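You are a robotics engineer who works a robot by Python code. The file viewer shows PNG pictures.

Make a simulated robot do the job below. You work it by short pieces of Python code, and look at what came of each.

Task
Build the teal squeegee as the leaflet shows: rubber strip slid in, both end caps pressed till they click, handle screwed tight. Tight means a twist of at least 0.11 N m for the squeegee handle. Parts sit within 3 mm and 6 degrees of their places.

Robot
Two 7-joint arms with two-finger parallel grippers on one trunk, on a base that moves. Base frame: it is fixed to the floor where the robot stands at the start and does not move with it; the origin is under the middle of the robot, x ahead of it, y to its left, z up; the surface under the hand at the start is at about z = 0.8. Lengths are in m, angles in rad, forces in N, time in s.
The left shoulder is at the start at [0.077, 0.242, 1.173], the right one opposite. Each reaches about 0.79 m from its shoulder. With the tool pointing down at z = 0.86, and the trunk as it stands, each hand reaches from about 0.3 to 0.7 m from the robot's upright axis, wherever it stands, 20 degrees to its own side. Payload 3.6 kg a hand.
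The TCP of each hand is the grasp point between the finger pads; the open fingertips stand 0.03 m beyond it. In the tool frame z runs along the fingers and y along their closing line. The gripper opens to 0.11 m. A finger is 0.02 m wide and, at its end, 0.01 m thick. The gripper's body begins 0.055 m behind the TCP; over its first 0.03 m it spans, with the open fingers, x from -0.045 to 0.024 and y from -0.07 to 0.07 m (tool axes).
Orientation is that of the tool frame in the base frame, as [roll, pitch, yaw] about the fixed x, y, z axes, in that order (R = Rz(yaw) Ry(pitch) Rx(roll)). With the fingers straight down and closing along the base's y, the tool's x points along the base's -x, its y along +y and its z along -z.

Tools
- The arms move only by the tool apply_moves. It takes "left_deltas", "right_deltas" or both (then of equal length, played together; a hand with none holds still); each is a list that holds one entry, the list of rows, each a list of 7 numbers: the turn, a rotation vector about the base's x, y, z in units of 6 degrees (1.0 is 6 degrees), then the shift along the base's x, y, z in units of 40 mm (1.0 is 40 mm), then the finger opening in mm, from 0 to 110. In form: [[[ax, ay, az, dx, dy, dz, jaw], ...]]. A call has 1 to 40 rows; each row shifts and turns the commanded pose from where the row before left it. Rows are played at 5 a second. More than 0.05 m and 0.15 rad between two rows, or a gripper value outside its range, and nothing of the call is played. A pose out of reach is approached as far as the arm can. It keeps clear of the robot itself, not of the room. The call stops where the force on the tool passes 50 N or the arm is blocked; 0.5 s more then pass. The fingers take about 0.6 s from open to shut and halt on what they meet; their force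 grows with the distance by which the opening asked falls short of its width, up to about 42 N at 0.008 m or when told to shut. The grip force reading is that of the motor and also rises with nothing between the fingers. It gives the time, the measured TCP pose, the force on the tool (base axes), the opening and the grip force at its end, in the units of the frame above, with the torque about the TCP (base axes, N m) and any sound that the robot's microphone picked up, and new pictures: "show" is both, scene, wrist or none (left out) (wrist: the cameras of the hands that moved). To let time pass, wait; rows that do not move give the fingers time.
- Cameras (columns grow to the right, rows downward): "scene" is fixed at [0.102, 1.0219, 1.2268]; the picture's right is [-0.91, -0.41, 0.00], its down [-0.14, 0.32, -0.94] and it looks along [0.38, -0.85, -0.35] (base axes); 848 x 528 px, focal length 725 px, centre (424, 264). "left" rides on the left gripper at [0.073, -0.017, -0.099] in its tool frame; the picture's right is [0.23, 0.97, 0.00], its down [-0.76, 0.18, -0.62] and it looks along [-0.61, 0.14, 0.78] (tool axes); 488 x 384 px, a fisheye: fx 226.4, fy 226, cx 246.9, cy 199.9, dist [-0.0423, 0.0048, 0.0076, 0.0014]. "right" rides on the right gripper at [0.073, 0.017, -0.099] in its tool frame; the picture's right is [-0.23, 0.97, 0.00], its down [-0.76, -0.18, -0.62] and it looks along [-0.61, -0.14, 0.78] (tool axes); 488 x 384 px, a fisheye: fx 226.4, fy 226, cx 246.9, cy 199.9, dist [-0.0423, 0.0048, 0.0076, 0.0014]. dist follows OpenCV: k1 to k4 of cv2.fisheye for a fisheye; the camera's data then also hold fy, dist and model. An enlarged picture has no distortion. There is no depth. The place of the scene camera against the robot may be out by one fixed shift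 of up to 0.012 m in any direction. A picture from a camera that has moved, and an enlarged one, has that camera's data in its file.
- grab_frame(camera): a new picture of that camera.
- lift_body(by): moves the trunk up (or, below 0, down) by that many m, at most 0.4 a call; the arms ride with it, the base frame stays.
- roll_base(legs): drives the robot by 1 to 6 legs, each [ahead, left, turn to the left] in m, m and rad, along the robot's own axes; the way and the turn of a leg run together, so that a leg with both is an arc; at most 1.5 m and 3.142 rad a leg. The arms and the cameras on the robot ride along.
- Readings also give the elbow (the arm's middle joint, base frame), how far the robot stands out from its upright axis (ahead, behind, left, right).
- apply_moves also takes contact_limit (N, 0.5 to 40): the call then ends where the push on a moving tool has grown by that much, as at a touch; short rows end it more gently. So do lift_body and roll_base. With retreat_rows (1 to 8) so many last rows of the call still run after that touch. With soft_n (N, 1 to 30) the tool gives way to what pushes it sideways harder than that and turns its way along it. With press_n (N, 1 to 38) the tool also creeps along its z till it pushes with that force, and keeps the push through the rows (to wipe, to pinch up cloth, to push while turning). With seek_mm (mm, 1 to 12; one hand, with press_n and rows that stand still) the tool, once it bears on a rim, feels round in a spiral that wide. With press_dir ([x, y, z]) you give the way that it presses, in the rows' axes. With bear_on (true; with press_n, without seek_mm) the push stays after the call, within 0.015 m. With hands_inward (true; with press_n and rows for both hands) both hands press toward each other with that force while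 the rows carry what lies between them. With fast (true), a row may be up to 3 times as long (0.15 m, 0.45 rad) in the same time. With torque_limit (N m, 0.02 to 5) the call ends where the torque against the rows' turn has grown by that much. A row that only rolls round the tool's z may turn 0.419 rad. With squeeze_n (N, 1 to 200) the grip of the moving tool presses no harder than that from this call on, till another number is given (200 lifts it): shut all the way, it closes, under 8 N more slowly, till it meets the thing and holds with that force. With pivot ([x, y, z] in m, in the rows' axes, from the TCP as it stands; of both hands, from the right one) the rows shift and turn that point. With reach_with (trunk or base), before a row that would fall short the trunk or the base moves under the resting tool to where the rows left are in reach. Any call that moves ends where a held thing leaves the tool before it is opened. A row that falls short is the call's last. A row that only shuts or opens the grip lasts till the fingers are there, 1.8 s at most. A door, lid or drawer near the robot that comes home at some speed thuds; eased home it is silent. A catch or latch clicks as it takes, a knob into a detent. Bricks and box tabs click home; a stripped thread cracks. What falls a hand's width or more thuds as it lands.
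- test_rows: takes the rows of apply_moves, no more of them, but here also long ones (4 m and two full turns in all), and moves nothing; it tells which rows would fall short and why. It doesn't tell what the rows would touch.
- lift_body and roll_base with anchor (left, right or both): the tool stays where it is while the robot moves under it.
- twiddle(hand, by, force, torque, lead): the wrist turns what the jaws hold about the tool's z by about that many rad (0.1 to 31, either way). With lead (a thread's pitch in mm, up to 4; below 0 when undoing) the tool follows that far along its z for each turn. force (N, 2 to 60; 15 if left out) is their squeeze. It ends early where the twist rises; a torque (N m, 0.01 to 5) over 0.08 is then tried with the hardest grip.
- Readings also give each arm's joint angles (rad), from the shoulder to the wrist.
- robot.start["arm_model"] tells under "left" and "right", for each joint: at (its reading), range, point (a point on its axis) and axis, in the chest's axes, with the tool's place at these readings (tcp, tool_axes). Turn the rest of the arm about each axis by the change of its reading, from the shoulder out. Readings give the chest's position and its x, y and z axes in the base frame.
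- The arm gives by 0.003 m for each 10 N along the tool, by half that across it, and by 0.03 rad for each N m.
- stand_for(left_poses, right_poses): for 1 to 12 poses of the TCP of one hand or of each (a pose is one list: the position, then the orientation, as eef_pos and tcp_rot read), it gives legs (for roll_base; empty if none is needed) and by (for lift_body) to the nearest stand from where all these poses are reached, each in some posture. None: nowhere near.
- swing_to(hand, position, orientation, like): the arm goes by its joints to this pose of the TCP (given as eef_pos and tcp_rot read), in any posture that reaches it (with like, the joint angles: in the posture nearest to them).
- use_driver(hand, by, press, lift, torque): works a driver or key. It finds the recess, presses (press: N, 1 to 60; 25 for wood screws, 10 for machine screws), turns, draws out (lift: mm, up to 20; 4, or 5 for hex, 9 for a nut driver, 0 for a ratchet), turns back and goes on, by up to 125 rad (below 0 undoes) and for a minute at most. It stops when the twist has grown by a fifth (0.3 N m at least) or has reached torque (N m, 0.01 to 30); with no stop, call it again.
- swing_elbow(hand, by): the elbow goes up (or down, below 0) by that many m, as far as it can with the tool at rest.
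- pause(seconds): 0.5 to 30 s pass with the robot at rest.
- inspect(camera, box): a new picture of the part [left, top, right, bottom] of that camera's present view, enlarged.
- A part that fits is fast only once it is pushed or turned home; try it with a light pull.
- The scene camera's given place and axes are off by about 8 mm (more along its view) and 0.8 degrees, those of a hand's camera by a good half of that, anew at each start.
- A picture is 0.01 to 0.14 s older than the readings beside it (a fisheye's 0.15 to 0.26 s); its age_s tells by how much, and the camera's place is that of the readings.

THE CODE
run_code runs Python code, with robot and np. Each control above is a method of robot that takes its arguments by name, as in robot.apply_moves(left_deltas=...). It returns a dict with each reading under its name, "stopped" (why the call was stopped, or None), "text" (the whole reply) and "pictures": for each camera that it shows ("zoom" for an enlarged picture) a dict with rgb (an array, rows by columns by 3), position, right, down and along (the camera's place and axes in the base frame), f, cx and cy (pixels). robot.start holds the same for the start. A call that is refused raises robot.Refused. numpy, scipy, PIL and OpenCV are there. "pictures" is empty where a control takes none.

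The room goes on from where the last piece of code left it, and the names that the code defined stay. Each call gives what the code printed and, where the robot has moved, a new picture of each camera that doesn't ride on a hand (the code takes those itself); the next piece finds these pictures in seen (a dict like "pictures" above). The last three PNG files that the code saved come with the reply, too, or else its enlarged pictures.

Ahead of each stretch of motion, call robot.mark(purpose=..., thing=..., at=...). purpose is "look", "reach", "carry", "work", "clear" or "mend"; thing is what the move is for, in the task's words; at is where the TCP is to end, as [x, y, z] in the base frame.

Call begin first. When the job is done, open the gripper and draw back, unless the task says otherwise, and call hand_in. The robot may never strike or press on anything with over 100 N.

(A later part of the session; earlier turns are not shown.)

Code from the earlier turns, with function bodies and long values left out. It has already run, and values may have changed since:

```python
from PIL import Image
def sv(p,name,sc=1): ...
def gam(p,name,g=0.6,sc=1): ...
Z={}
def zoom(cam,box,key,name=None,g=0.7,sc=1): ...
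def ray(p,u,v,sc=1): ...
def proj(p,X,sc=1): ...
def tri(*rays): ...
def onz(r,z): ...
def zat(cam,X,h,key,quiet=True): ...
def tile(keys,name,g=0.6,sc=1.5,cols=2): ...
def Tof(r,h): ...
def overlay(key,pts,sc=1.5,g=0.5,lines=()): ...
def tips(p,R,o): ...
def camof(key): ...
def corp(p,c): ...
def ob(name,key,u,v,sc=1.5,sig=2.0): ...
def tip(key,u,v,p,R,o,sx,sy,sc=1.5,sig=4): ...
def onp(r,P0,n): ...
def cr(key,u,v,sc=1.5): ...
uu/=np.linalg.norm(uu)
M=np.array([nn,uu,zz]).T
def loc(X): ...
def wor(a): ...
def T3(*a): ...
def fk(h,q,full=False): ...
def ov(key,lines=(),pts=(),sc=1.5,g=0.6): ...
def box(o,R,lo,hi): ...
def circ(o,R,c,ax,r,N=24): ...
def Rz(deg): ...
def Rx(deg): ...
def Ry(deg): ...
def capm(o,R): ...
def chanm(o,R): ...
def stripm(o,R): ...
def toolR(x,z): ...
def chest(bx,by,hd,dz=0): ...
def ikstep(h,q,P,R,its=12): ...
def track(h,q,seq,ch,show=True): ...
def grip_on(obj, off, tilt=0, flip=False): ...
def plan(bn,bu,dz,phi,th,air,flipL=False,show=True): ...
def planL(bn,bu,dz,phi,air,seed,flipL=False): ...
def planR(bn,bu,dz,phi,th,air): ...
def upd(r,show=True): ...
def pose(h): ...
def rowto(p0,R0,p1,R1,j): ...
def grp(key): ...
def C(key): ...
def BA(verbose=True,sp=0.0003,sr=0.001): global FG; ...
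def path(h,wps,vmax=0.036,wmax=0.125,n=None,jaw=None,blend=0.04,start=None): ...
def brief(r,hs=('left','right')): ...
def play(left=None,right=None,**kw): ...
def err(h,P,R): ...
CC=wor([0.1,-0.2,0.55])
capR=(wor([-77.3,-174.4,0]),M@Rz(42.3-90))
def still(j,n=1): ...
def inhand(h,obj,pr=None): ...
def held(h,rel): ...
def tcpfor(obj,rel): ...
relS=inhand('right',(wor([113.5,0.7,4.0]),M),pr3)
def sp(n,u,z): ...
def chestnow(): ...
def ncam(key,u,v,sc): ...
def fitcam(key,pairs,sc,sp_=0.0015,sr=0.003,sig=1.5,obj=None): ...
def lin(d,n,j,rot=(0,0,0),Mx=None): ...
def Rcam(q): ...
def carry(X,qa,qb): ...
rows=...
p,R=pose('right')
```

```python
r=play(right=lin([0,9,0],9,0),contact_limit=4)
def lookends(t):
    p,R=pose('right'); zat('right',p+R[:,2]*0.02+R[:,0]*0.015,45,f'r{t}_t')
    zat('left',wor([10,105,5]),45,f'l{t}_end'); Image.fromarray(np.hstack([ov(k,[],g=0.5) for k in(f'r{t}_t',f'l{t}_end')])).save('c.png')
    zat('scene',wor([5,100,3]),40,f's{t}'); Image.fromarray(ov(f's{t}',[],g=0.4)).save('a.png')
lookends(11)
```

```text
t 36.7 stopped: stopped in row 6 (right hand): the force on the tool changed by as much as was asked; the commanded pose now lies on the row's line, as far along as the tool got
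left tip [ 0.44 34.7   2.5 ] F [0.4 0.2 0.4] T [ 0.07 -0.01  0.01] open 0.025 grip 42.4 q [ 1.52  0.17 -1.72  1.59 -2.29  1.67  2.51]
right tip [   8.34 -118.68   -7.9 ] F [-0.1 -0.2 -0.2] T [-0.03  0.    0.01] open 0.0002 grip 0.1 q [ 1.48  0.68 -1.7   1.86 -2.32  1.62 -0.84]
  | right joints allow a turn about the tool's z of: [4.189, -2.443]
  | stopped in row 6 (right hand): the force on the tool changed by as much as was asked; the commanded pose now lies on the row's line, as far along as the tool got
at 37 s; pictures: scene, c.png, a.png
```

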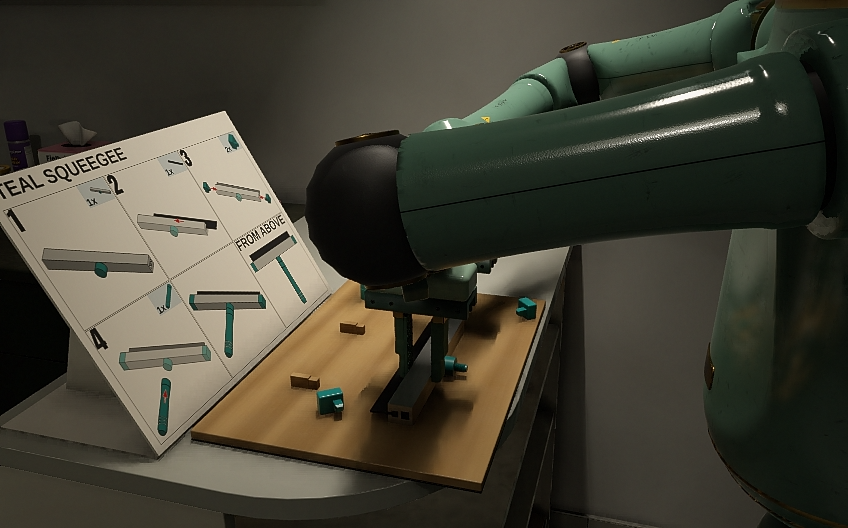

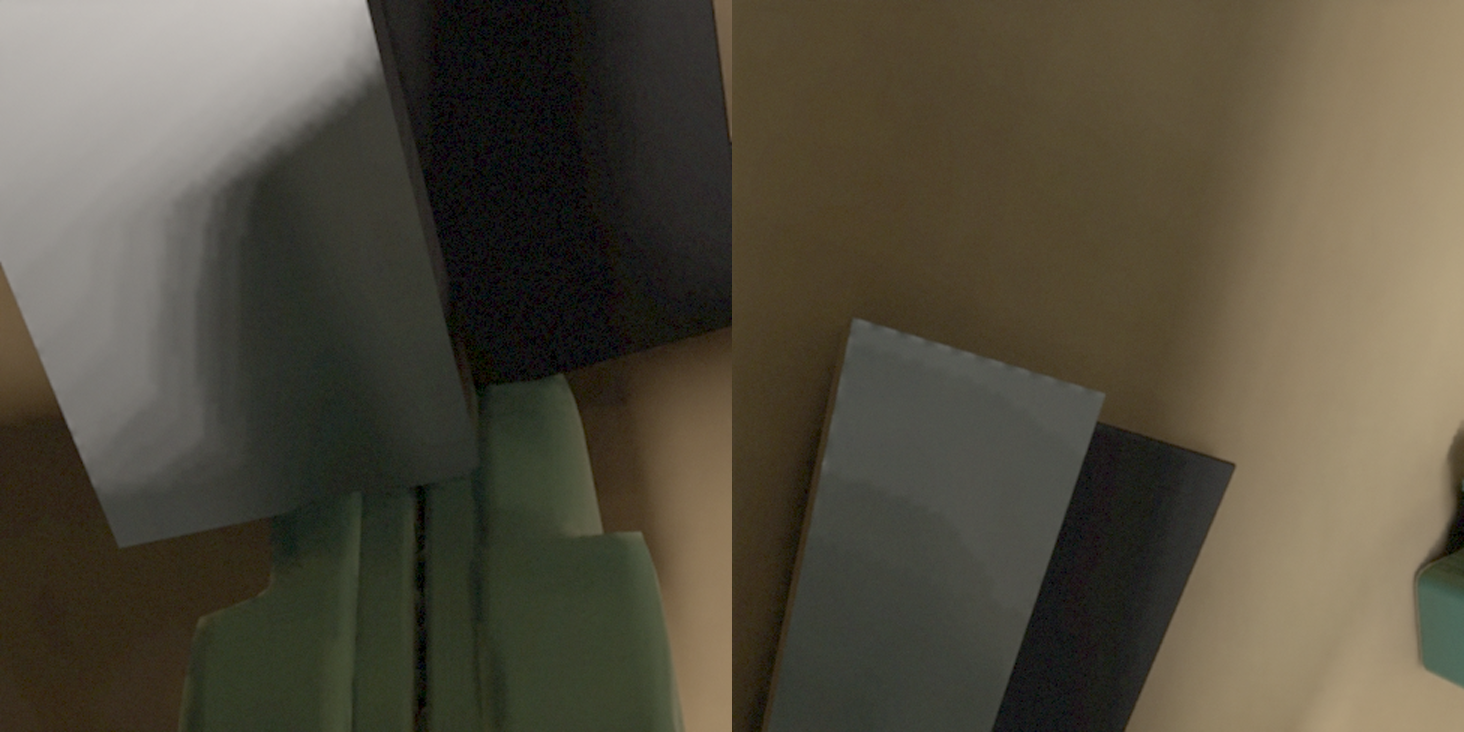

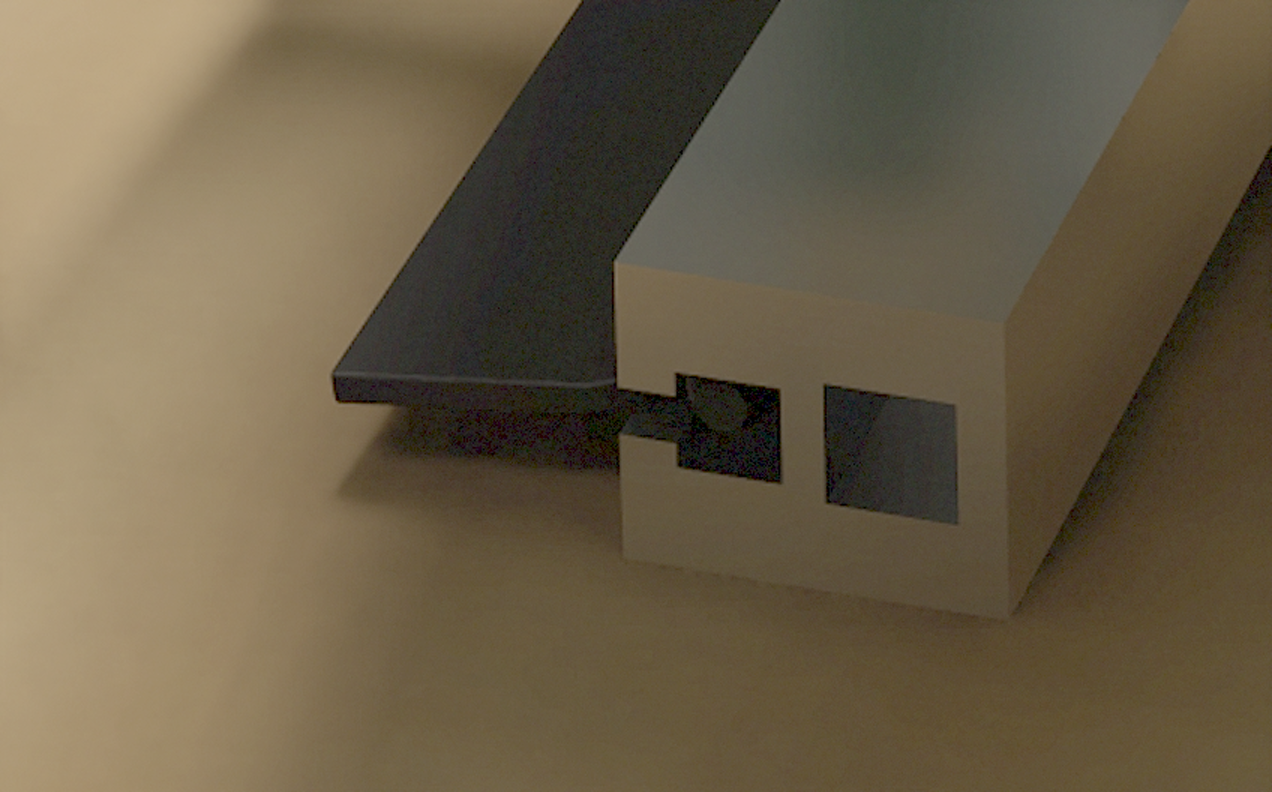

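```python
print(loc(onp(cr('s11',616,262),wor([0,110,0]),uu)),loc(onp(cr('s11',1005,325),wor([0,110,0]),uu)))
fitcam('l11_end',[((-13,110,11),(852-732,320)),((13,110,11),(1104-732,394))],1.5)
print('corner',T3(('l11_end',1234-732,464),('s11',333,373)))
X=T3(('l11_end',1234-732,464),('s11',333,373))[0]
print('knee',loc(onp(cr('s11',585,385),wor(X),uu)))
for u_ in(107.5,108.5): print('bead',loc(onp(cr('s11',720,405),wor([0,u_,0]),uu)))
zat('right',wor([20,-108,0]),45,'r11_b'); Image.fromarray(ov('r11_b',[],g=0.4,sc=2)).save('a.png')
```

```text
[ 12.8946 110.      10.2639] [-13.0127 110.      10.0759]
fit [-0.0009  0.0008 -0.0008 -0.0001 -0.0007  0.0004] [-0.5 -0.6  0.4  0.7]
corner (array([ 33.38, 107.81,  -2.78]), [0.0, 0.0])
knee [ 16.0642 107.81    -0.6769]
bead [  7.0336 107.5     -0.7812]
bead [  6.6765 108.5     -0.1087]
at 37 s; pictures: a.png
```

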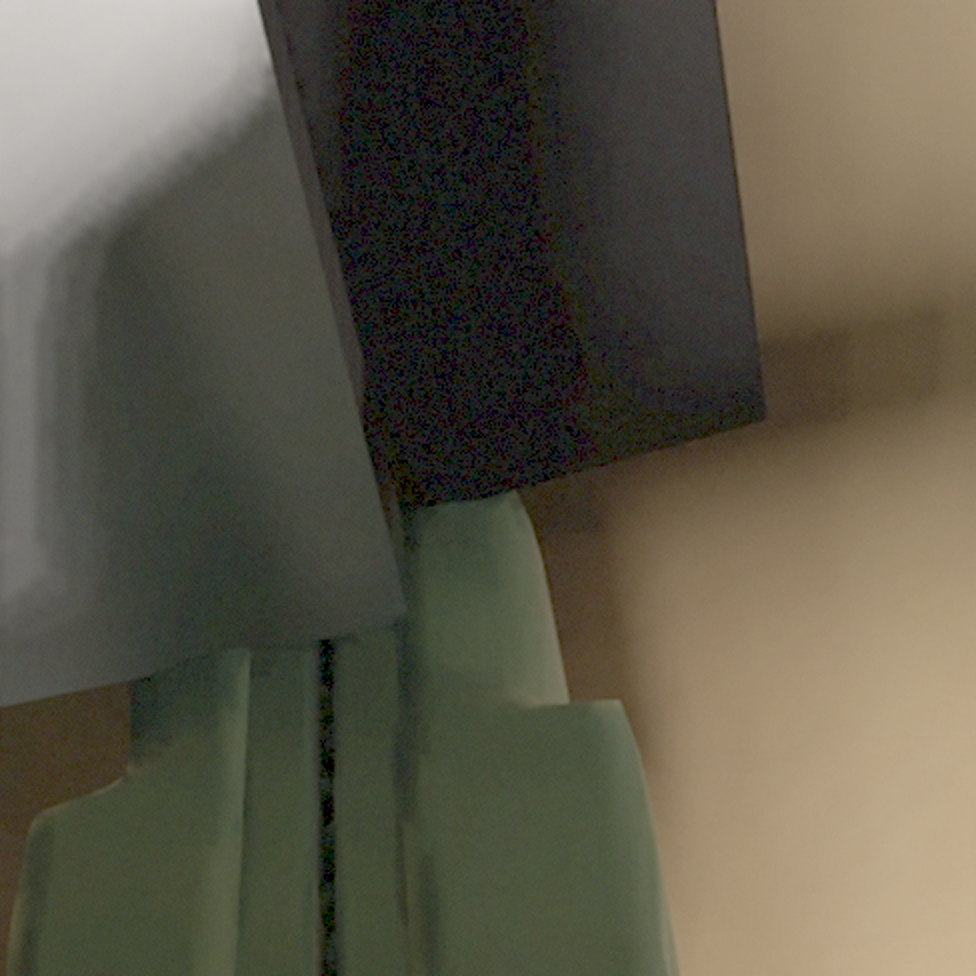

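```python
Pg,Rg=grip_on(capR,[0,-12.5,-7])
p,R=pose('right')
Ph=Pg+[0,0,0.024]
rows=path('right',[(p+M@[-0.005,-0.025,0.02],R,20),(Pg+[0,0,0.042],Rg,42),(Ph,Rg,42)],blend=0.02,vmax=0.03)
print(len(rows),robot.test_rows(right_deltas=[rows])['text'])
robot.mark(purpose='reach',thing='end cap',at=Pg.tolist())
r=play(right=rows); err('right',Ph,Rg)
def capm(o,R): return box(o,R,(-13,-13,-11),(13,0,11))+box(o,R,(-9.25,0,-4),(-1.25,9.4,4))+box(o,R,(-8,12,-2.75),(-2.5,12,2.75))
p,R=pose('right')
zat('right',capR[0]+[0,0,0.01],50,'r12_c'); Image.fromarray(ov('r12_c',capm(*capR),tips(p,R,0.043),sc=2)).save('a.png')
zat('scene',capR[0]+[0,0,0.01],45,'s12'); Image.fromarray(ov('s12',capm(*capR),tips(p,R,0.043),g=.45)).save('b.png')
```

```text
11 every row is in reach
t 39.4 stopped: None
left tip [ 0.66 34.62  2.3 ] F [-0.8 -1.2  0.7] T [ 0.13 -0.01  0.  ] open 0.025 grip 42.0 q [ 1.52  0.17 -1.72  1.58 -2.29  1.67  2.51]
right tip [ -87.21 -181.81   17.2 ] F [ 0.3  0.1 -0.1] T [-0.02 -0.01  0.02] open 0.0408 grip 0.2 q [ 1.37  1.02 -1.59  2.29 -2.47  1.75  0.01]
  | right joints allow a turn about the tool's z of: [3.316, -3.491]
right err mm [-0.76  1.06  0.2 ] deg [-0.11 -0.18  0.02]
at 39 s; pictures: scene, a.png, b.png
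```

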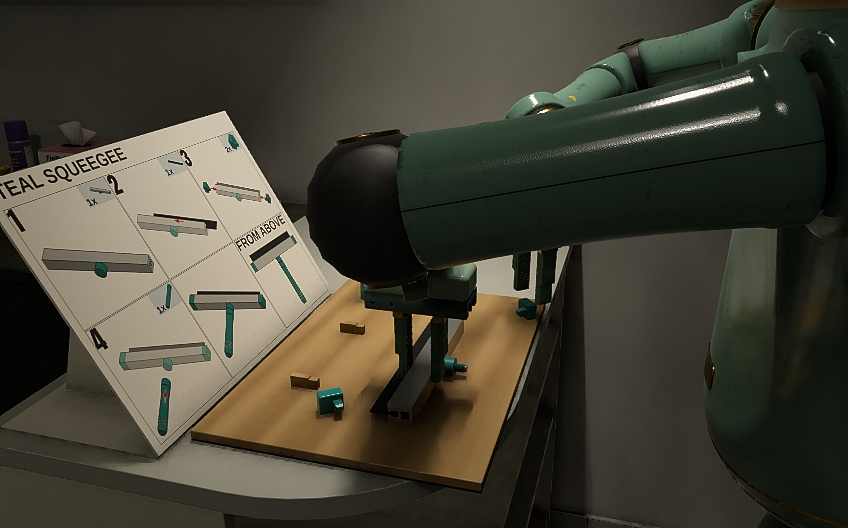

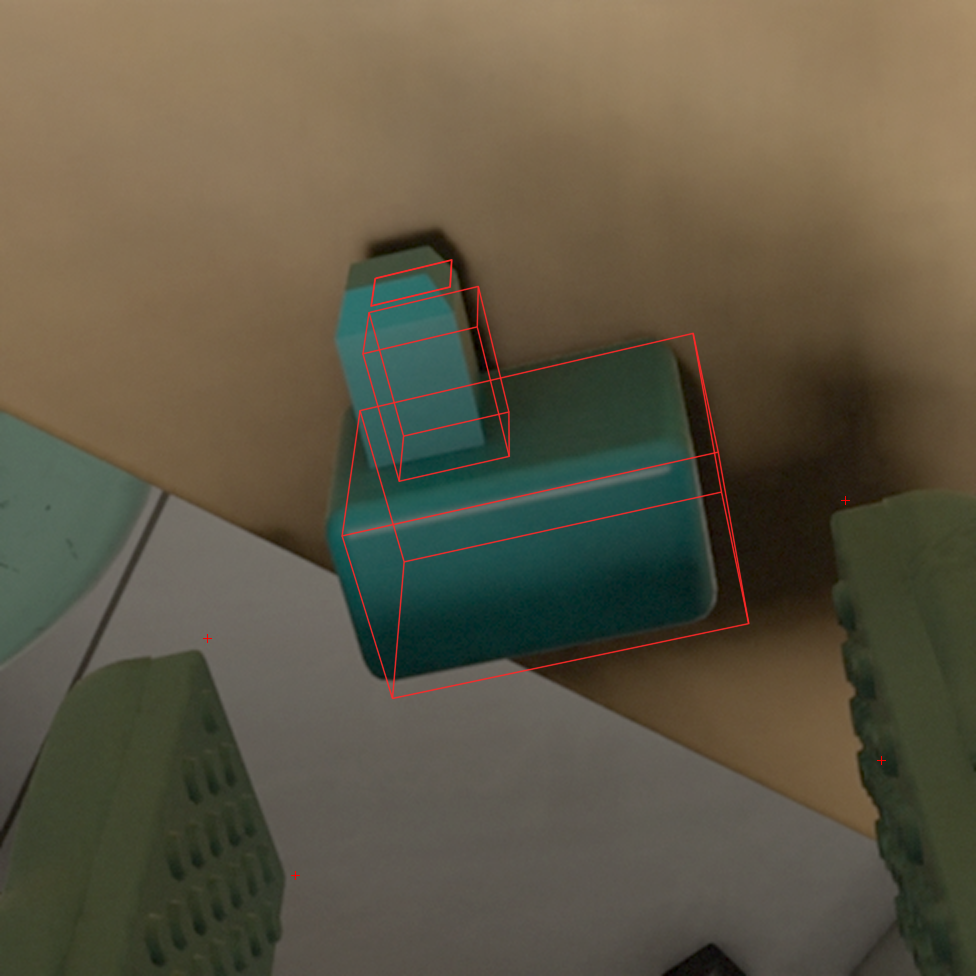

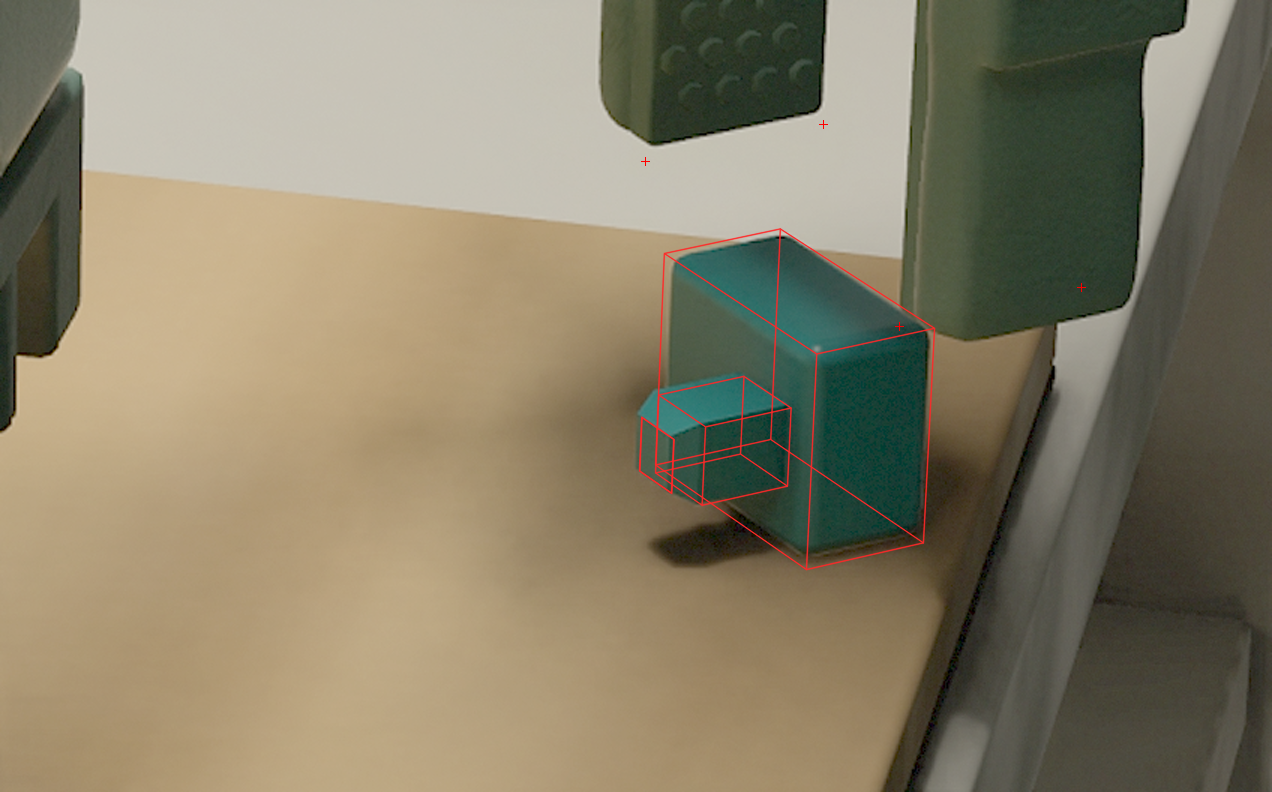

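```python
r=play(right=lin([-0.9,0.8,-9],1,42,Mx=capR[1])+lin([-0.3,0.3,-10.5],1,38,Mx=capR[1])+lin([0,0,-4.5],1,35,Mx=capR[1]))
r=play(right=still(0,1),squeeze_n=200)
p,R=pose('right')
zat('right',capR[0],45,'r13_c'); Image.fromarray(ov('r13_c',[],sc=2)).save('a.png')
zat('scene',capR[0]+[0,0,0.005],45,'s13'); Image.fromarray(ov('s13',capm(*capR),tips(p,R,0.027),g=.45)).save('b.png')
pr13=(p,R)
```

```text
t 40.2 stopped: None
left tip [ 0.78 34.71  2.3 ] F [-0.4 -1.1  0.9] T [ 0.19  0.   -0.01] open 0.025 grip 42.1 q [ 1.52  0.17 -1.72  1.58 -2.29  1.67  2.51]
right tip [ -86.44 -181.8    -6.5 ] F [ 0.8 -0.1  0.2] T [ 0.01 -0.   -0.01] open 0.035 grip 0.0 q [ 1.32  1.   -1.61  2.25 -2.51  1.7   0.02]
  | right joints allow a turn about the tool's z of: [3.316, -3.491]
t 40.8 stopped: None
left tip [ 0.82 34.61  2.3 ] F [ 0.3 -1.1 -0.1] T [ 0.17  0.01 -0.06] open 0.025 grip 42.0 q [ 1.52  0.17 -1.72  1.58 -2.29  1.67  2.51]
right tip [ -86.28 -181.78   -7.  ] F [0.1 0.4 0.1] T [0.   0.02 0.02] open 0.0245 grip 41.6 q [ 1.32  1.   -1.61  2.25 -2.51  1.7   0.02]
  | left_mean force: [0.39, -0.43, 0.74]
  | right_mean force: [0.16, 0.11, -0.08]
  | right joints allow a turn about the tool's z of: [3.316, -3.491]
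at 41 s; pictures: scene, a.png, b.png
```

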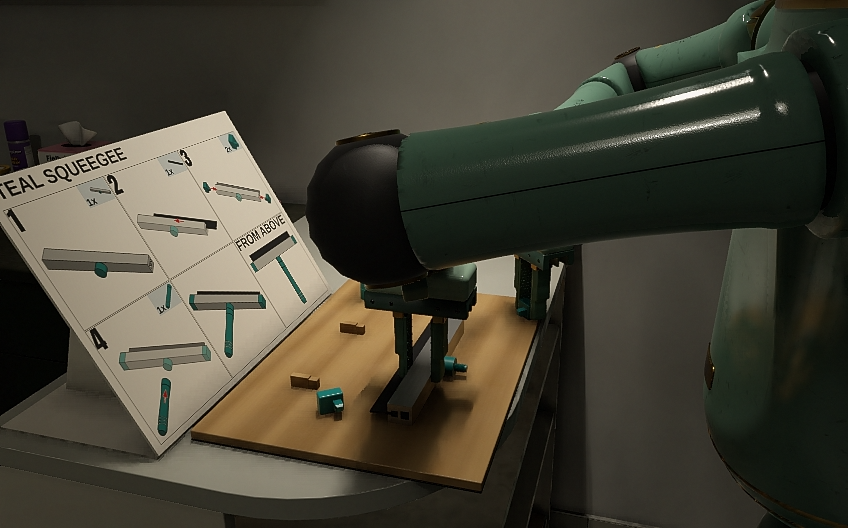

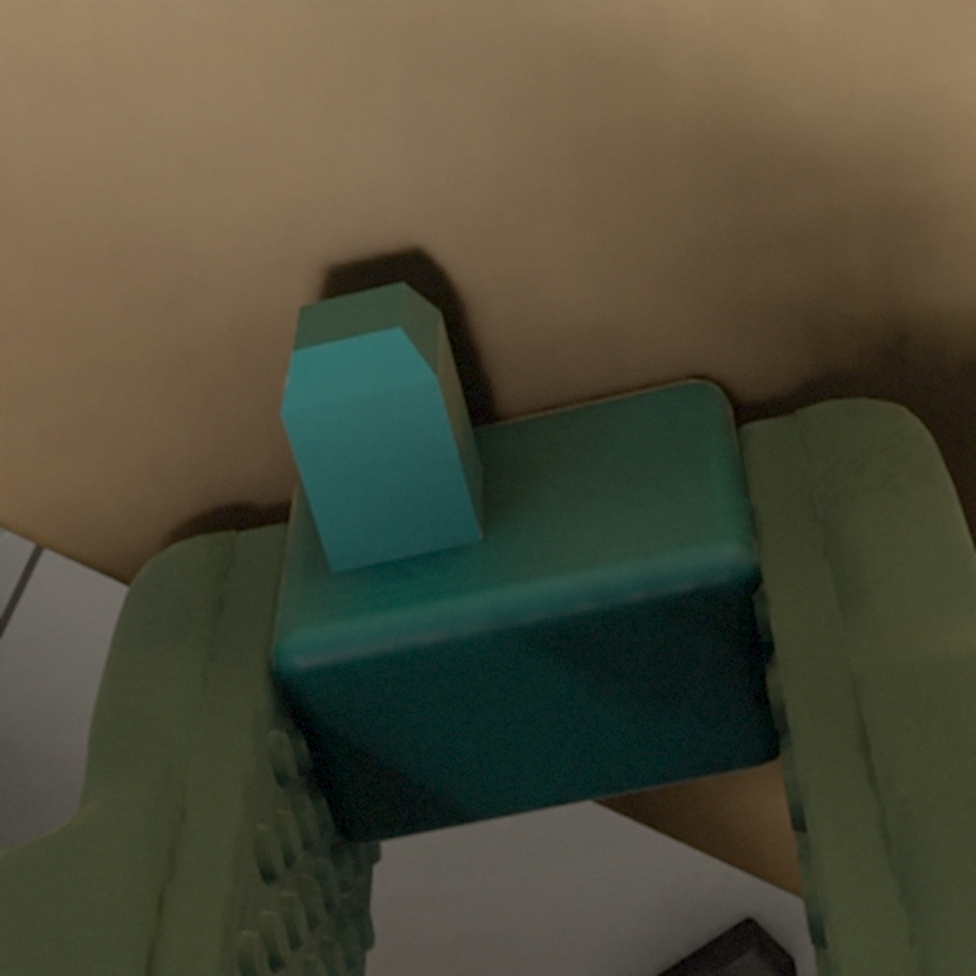

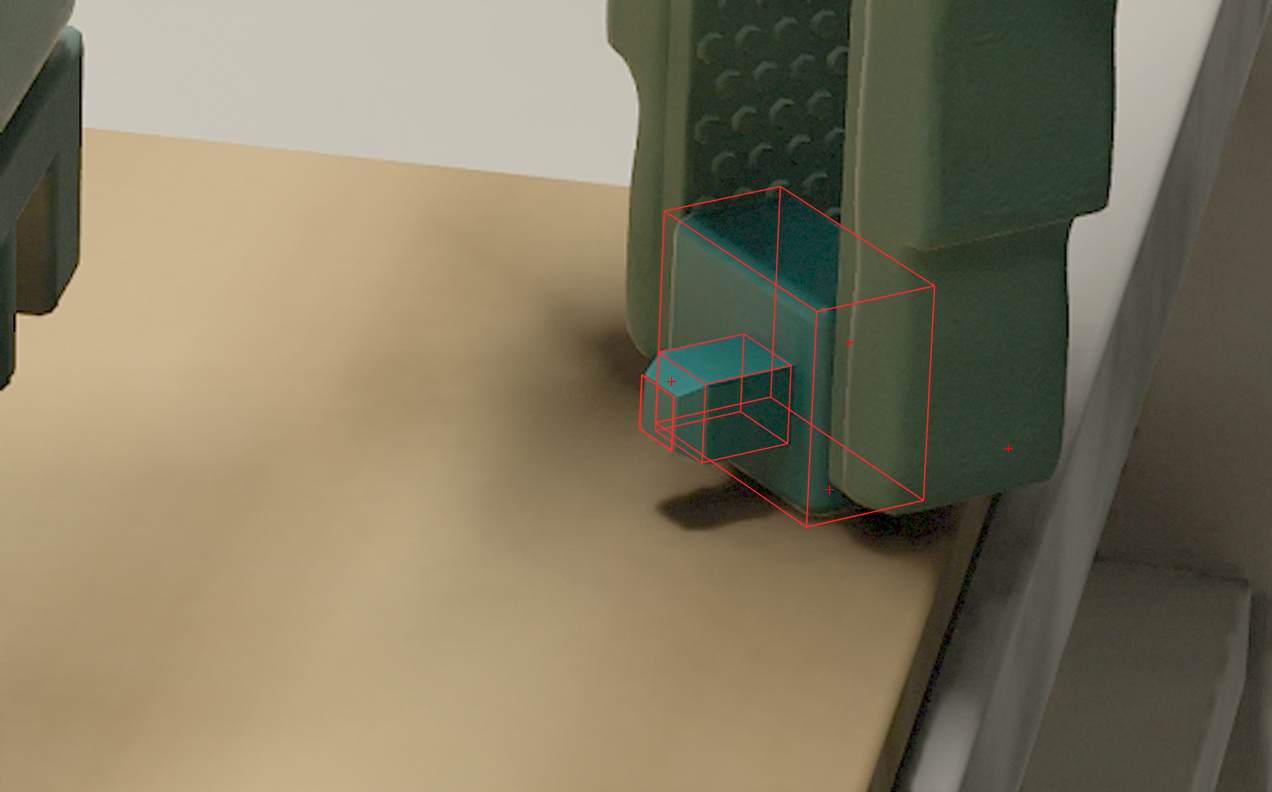

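```python
relC=inhand('right',capR,pr13); print(relC)
relC=(np.array([relC[0][0],0,relC[0][2]]),np.array([[0,1,0],[1,0,0],[0,0,-1.]]))
def cp(n,u,z,yaw=0): return tcpfor((wor([n,u,z]),M@Rz(yaw)),relC)
p,R=pose('right')
rows=path('right',[(p+[0.004,0.002,0.016],R),cp(-4,-134,16),cp(-0.3,-128,1.5)],blend=0.015,vmax=0.025)
print(len(rows),robot.test_rows(right_deltas=[rows])['text'])
robot.mark(purpose='carry',thing='end cap',at=cp(0,-128,1)[0].tolist())
r=play(right=rows); err('right',*cp(-0.3,-128,1.5))
zat('right',wor([0,-115,3]),50,'r14_c'); Image.fromarray(ov('r14_c',[],sc=2)).save('a.png')
```

```text
(array([0.0116, 0.0006, 0.023 ]), array([[-0.0013,  1.    , -0.002 ],
       [ 1.    ,  0.0013,  0.0026],
       [ 0.0026, -0.002 , -1.    ]]))
10 every row is in reach
t 43.3 stopped: None
left tip [ 0.84 34.71  2.3 ] F [-0.4  0.5  1. ] T [ 0.23 -0.   -0.01] open 0.025 grip 42.1 q [ 1.52  0.17 -1.72  1.58 -2.29  1.67  2.51]
right tip [  -0.16 -137.89   -6.1 ] F [ 0.4 -0.1  0.2] T [0.01 0.01 0.01] open 0.0245 grip 42.0 q [ 1.49  0.75 -1.7   1.91 -2.33  1.62 -0.85]
  | right joints allow a turn about the tool's z of: [4.189, -2.443]
right err mm [ 0.09  1.71 -0.58] deg [-0.   -0.09 -0.13]
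at 43 s; pictures: scene, a.png
```

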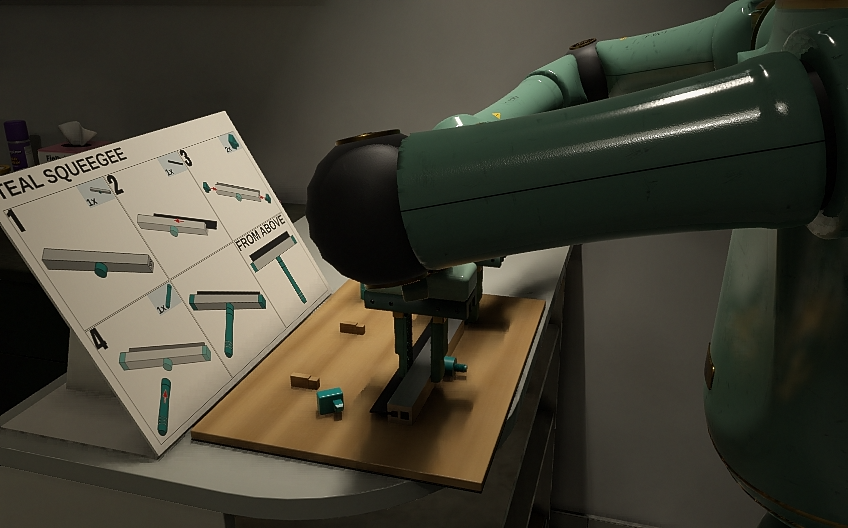

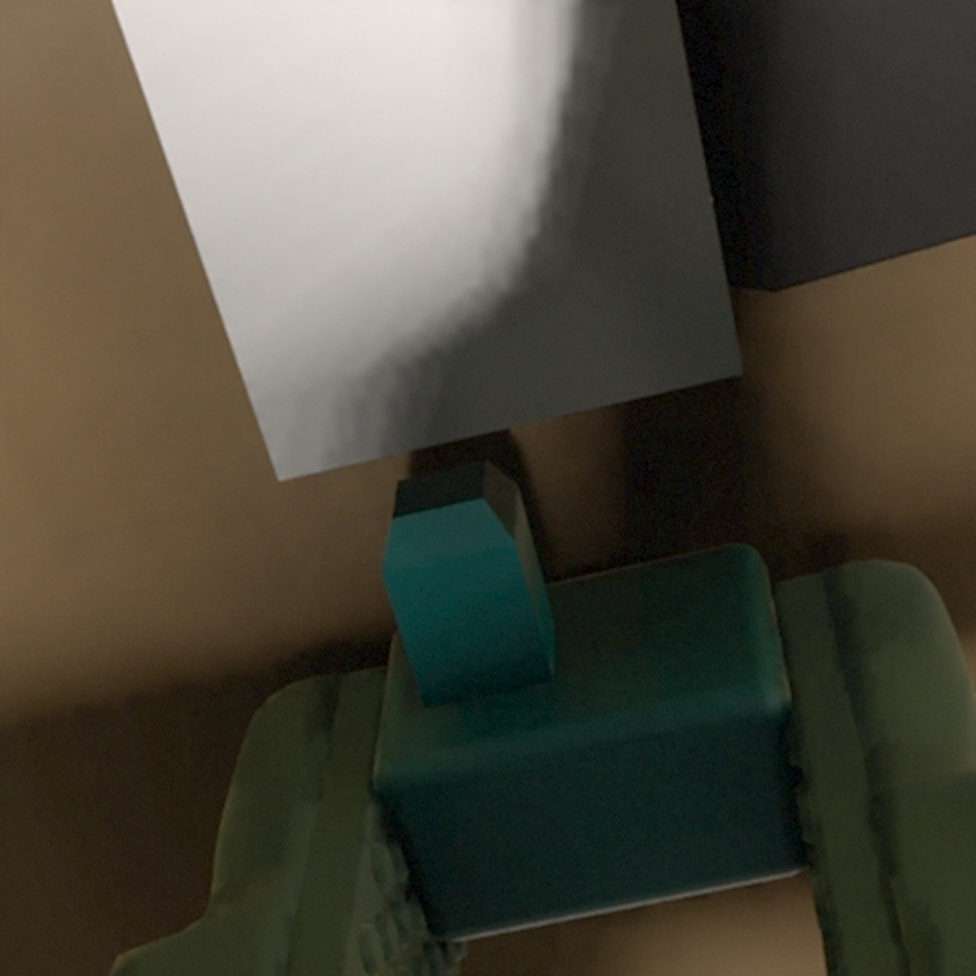

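```python
def pz(key,u,v,z,sc=2): return loc(onz(cr(key,u,v,sc),CC[2]+z/1000))
for z in(10,11,12):
    a,b,c,d=[pz('r14_c',*uv,z) for uv in((279,481),(742,375),(112,0),(675,0))]; print(z,a,b,c,d,np.linalg.norm(a-b))
for z in(0,1):
    print(z,[np.round(pz('r14_c',*uv,z+h),2)[:2].tolist() for uv,h in(((392,517),2.75),((484,499),2.75),((399,481),-2.75),((486,461),-2.75),((383,568),4),((514,541),4),((426,707),4),((554,681),4))])
    print('r13',[np.round(capR[1].T@(onz(cr('r13_c',*uv,2),CC[2]+(z+h)/1000)-capR[0])*1000,2)[:2].tolist() for uv,h in(((293,350),2.75),((400,326),2.75),((281,412),4),((436,377),4),((332,572),4),((482,540),4))])
print(loc(C('r13_c')['position']),loc(C('r14_c')['position']))
```

```text
10 [ -13.0148 -108.4773   10.    ] [  12.9943 -108.6138   10.    ] [-12.967  -83.8875  10.    ] [ 13.1429 -90.1279  10.    ] 26.00936474918581
11 [ -12.7617 -108.1053   11.    ] [  12.9953 -108.2405   11.    ] [-12.7145 -83.7537  11.    ] [ 13.1426 -89.9337  11.    ] 25.757397988405017
12 [ -12.5086 -107.7333   12.    ] [  12.9964 -107.8672   12.    ] [-12.4619 -83.6199  12.    ] [ 13.1422 -89.7395  12.    ] 25.505431227624282
0 [[-8.99, -114.89], [-3.32, -115.08], [-8.98, -114.96], [-3.38, -114.97], [-10.21, -117.38], [-2.08, -117.53], [-10.34, -127.09], [-2.0, -127.18]]
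r13 [[-10.17, 11.61], [-4.5, 11.6], [-11.49, 9.01], [-3.23, 9.04], [-11.5, -0.56], [-3.14, -0.54]]
1 [[-8.79, -114.49], [-3.18, -114.67], [-8.79, -114.57], [-3.24, -114.58], [-10.0, -116.94], [-1.94, -117.1], [-10.12, -126.56], [-1.86, -126.66]]
r13 [[-9.97, 12.01], [-4.36, 12.0], [-11.28, 9.45], [-3.1, 9.48], [-11.29, -0.03], [-3.01, -0.02]]
[ -27.8211 -144.8922  113.0152] [ 13.1066 -70.0772 113.2254]
at 43 s; pictures: none, as the robot has not moved
```

```python
robot.mark(purpose='work',thing='end cap',at=cp(0,-109,0)[0].tolist())
r=play(right=lin([0.95,4,-0.8],2,0)+lin([0,15,0],10,0),contact_limit=6)
zat('right',wor([0,-110,3]),50,'r15_c'); Image.fromarray(ov('r15_c',[],sc=2)).save('a.png')
```

```text
t 46.0 stopped: None
left tip [ 0.81 34.51  1.1 ] F [0.5 2.2 1.2] T [ 0.09  0.01 -0.01] open 0.025 grip 41.8 q [ 1.52  0.17 -1.72  1.58 -2.29  1.67  2.51]
right tip [   0.19 -119.68   -6.5 ] F [ 0.3 -3.4 -1.6] T [-0.07  0.02  0.02] open 0.0245 grip 42.0 q [ 1.49  0.7  -1.7   1.89 -2.34  1.63 -0.82]
  | right joints allow a turn about the tool's z of: [4.189, -2.443]
at 46 s; pictures: scene, a.png
```

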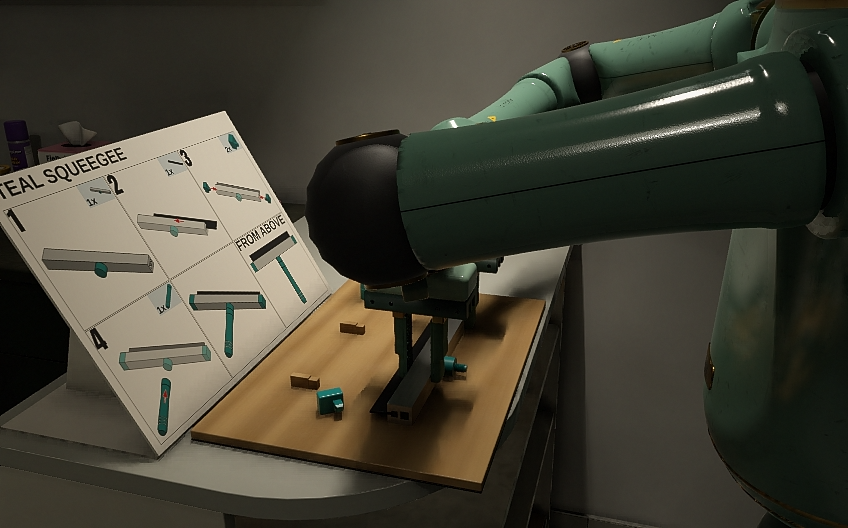

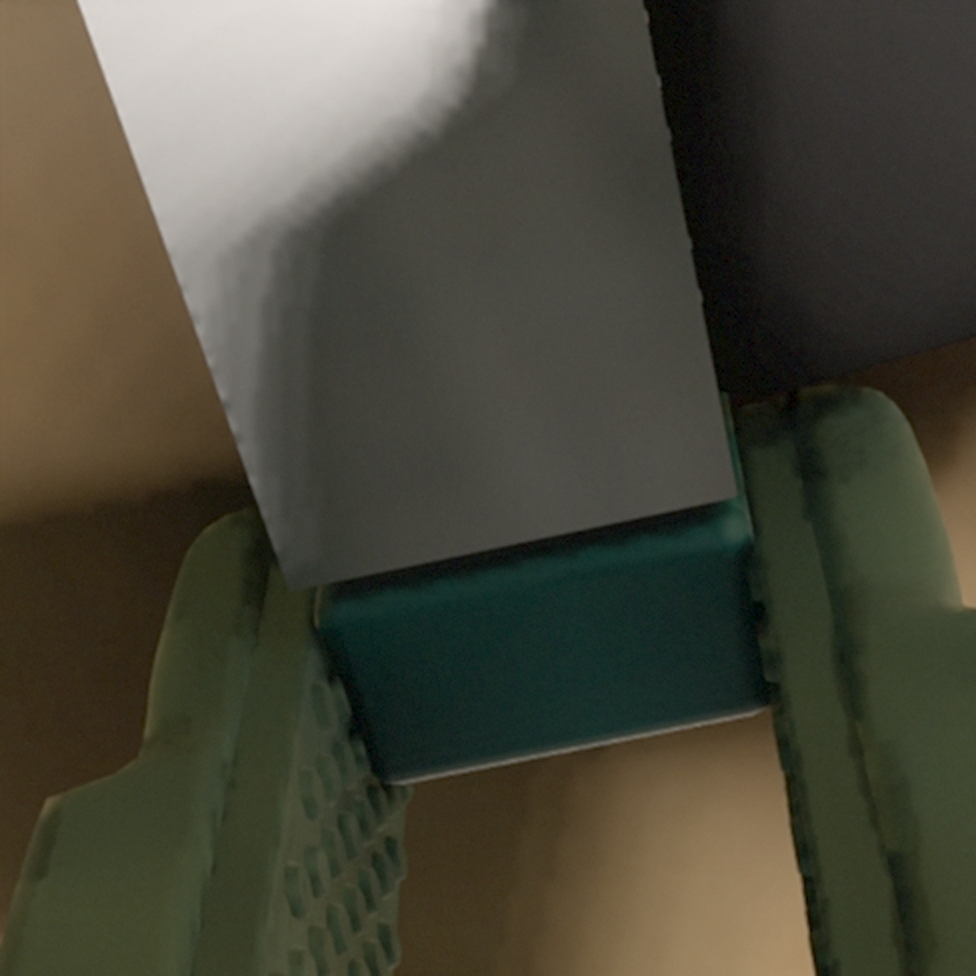

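```python
r=play(right=lin([0,6,0],6,0),contact_limit=22)
zat('right',wor([0,-110,3]),50,'r16_c'); Image.fromarray(ov('r16_c',[],sc=2)).save('a.png')
```

```text
t 47.5 stopped: None
left tip [ 1.39 37.05  2.4 ] F [-0.2 11.   2.4] T [ 0.    0.01 -0.07] open 0.025 grip 42.5 q [ 1.52  0.18 -1.72  1.59 -2.29  1.67  2.51]
right tip [  -0.17 -116.88   -7.3 ] F [ -0.8 -11.9  -1.6] T [-0.14 -0.01  0.16] open 0.0245 grip 42.0 q [ 1.49  0.68 -1.71  1.88 -2.34  1.63 -0.82]
  | right joints allow a turn about the tool's z of: [4.189, -2.443]
  | heard: snap
at 48 s; pictures: scene, a.png
```

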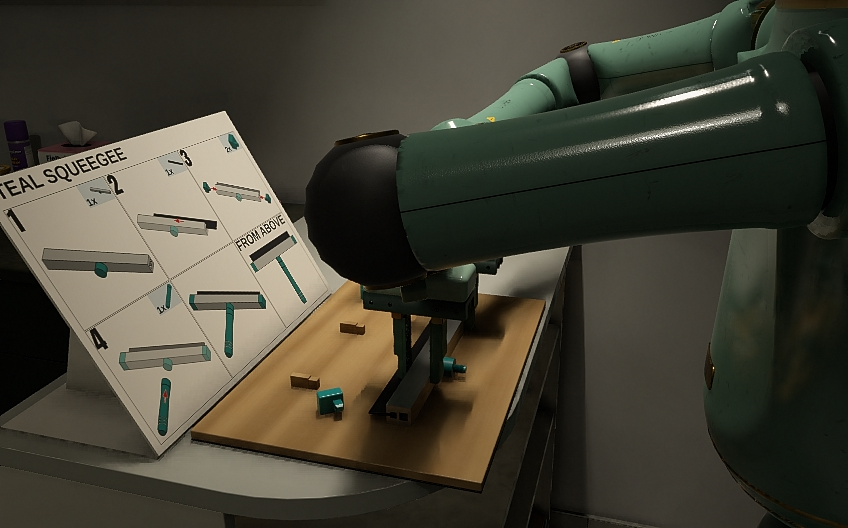

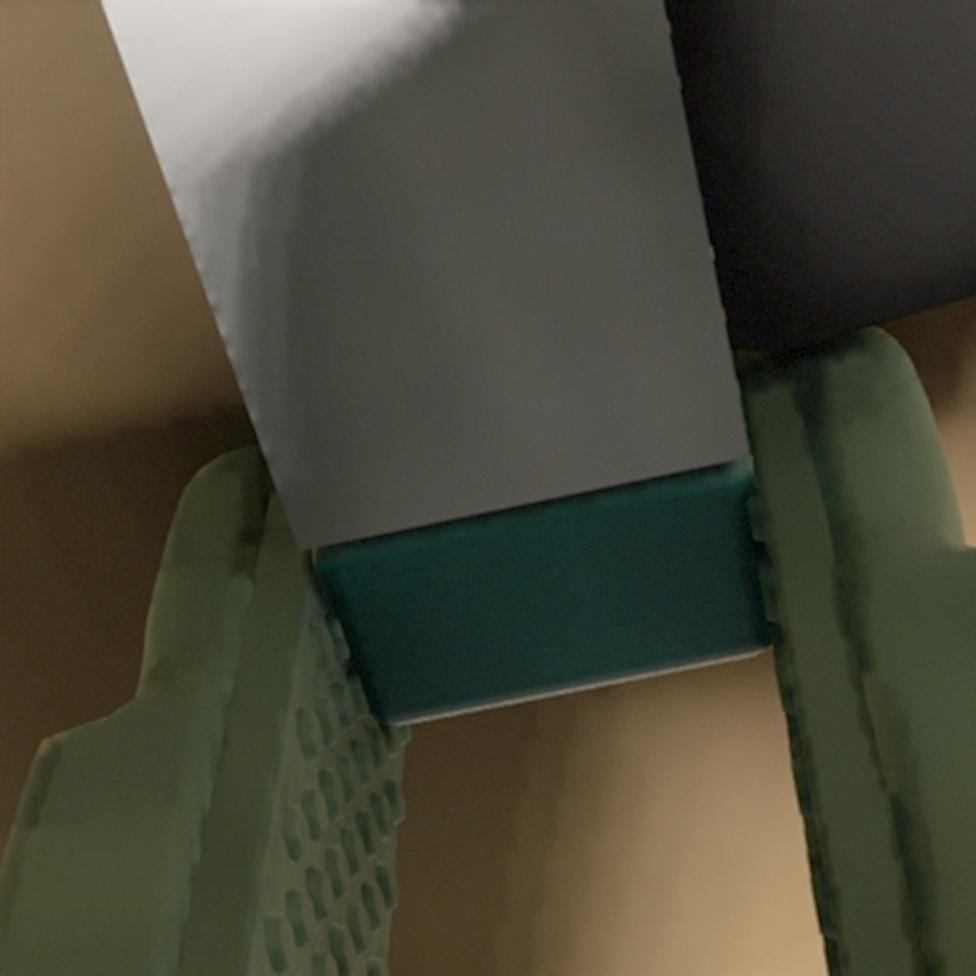

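```python
r=play(right=lin([0,-6.2,0],4,0)+still(0,2))
zat('right',wor([0,-110,3]),50,'r17_c'); Image.fromarray(ov('r17_c',[],sc=2)).save('b.png')
zat('scene',wor([5,100,3]),40,'s17'); Image.fromarray(ov('s17',chanm(CC,M),g=0.4)).save('a.png')
zat('left',wor([10,105,5]),45,'l17_end'); Image.fromarray(ov('l17_end',[],g=0.5)).save('c.png')
```

```text
t 48.8 stopped: None
left tip [ 1.6  34.41  1.7 ] F [1.7 2.1 1.3] T [ 0.13 -0.03  0.01] open 0.025 grip 42.4 q [ 1.52  0.17 -1.72  1.58 -2.29  1.67  2.51]
right tip [   1.04 -120.58   -7.5 ] F [-0.4 -2.2 -0.4] T [-0.1   0.02  0.04] open 0.0245 grip 42.2 q [ 1.48  0.69 -1.71  1.89 -2.34  1.63 -0.82]
  | left_mean force: [0.64, 1.77, 1.73]
  | right_mean force: [-0.03, -1.28, -1.1]
  | right joints allow a turn about the tool's z of: [4.189, -2.443]
at 49 s; pictures: scene, b.png, a.png, c.png
```

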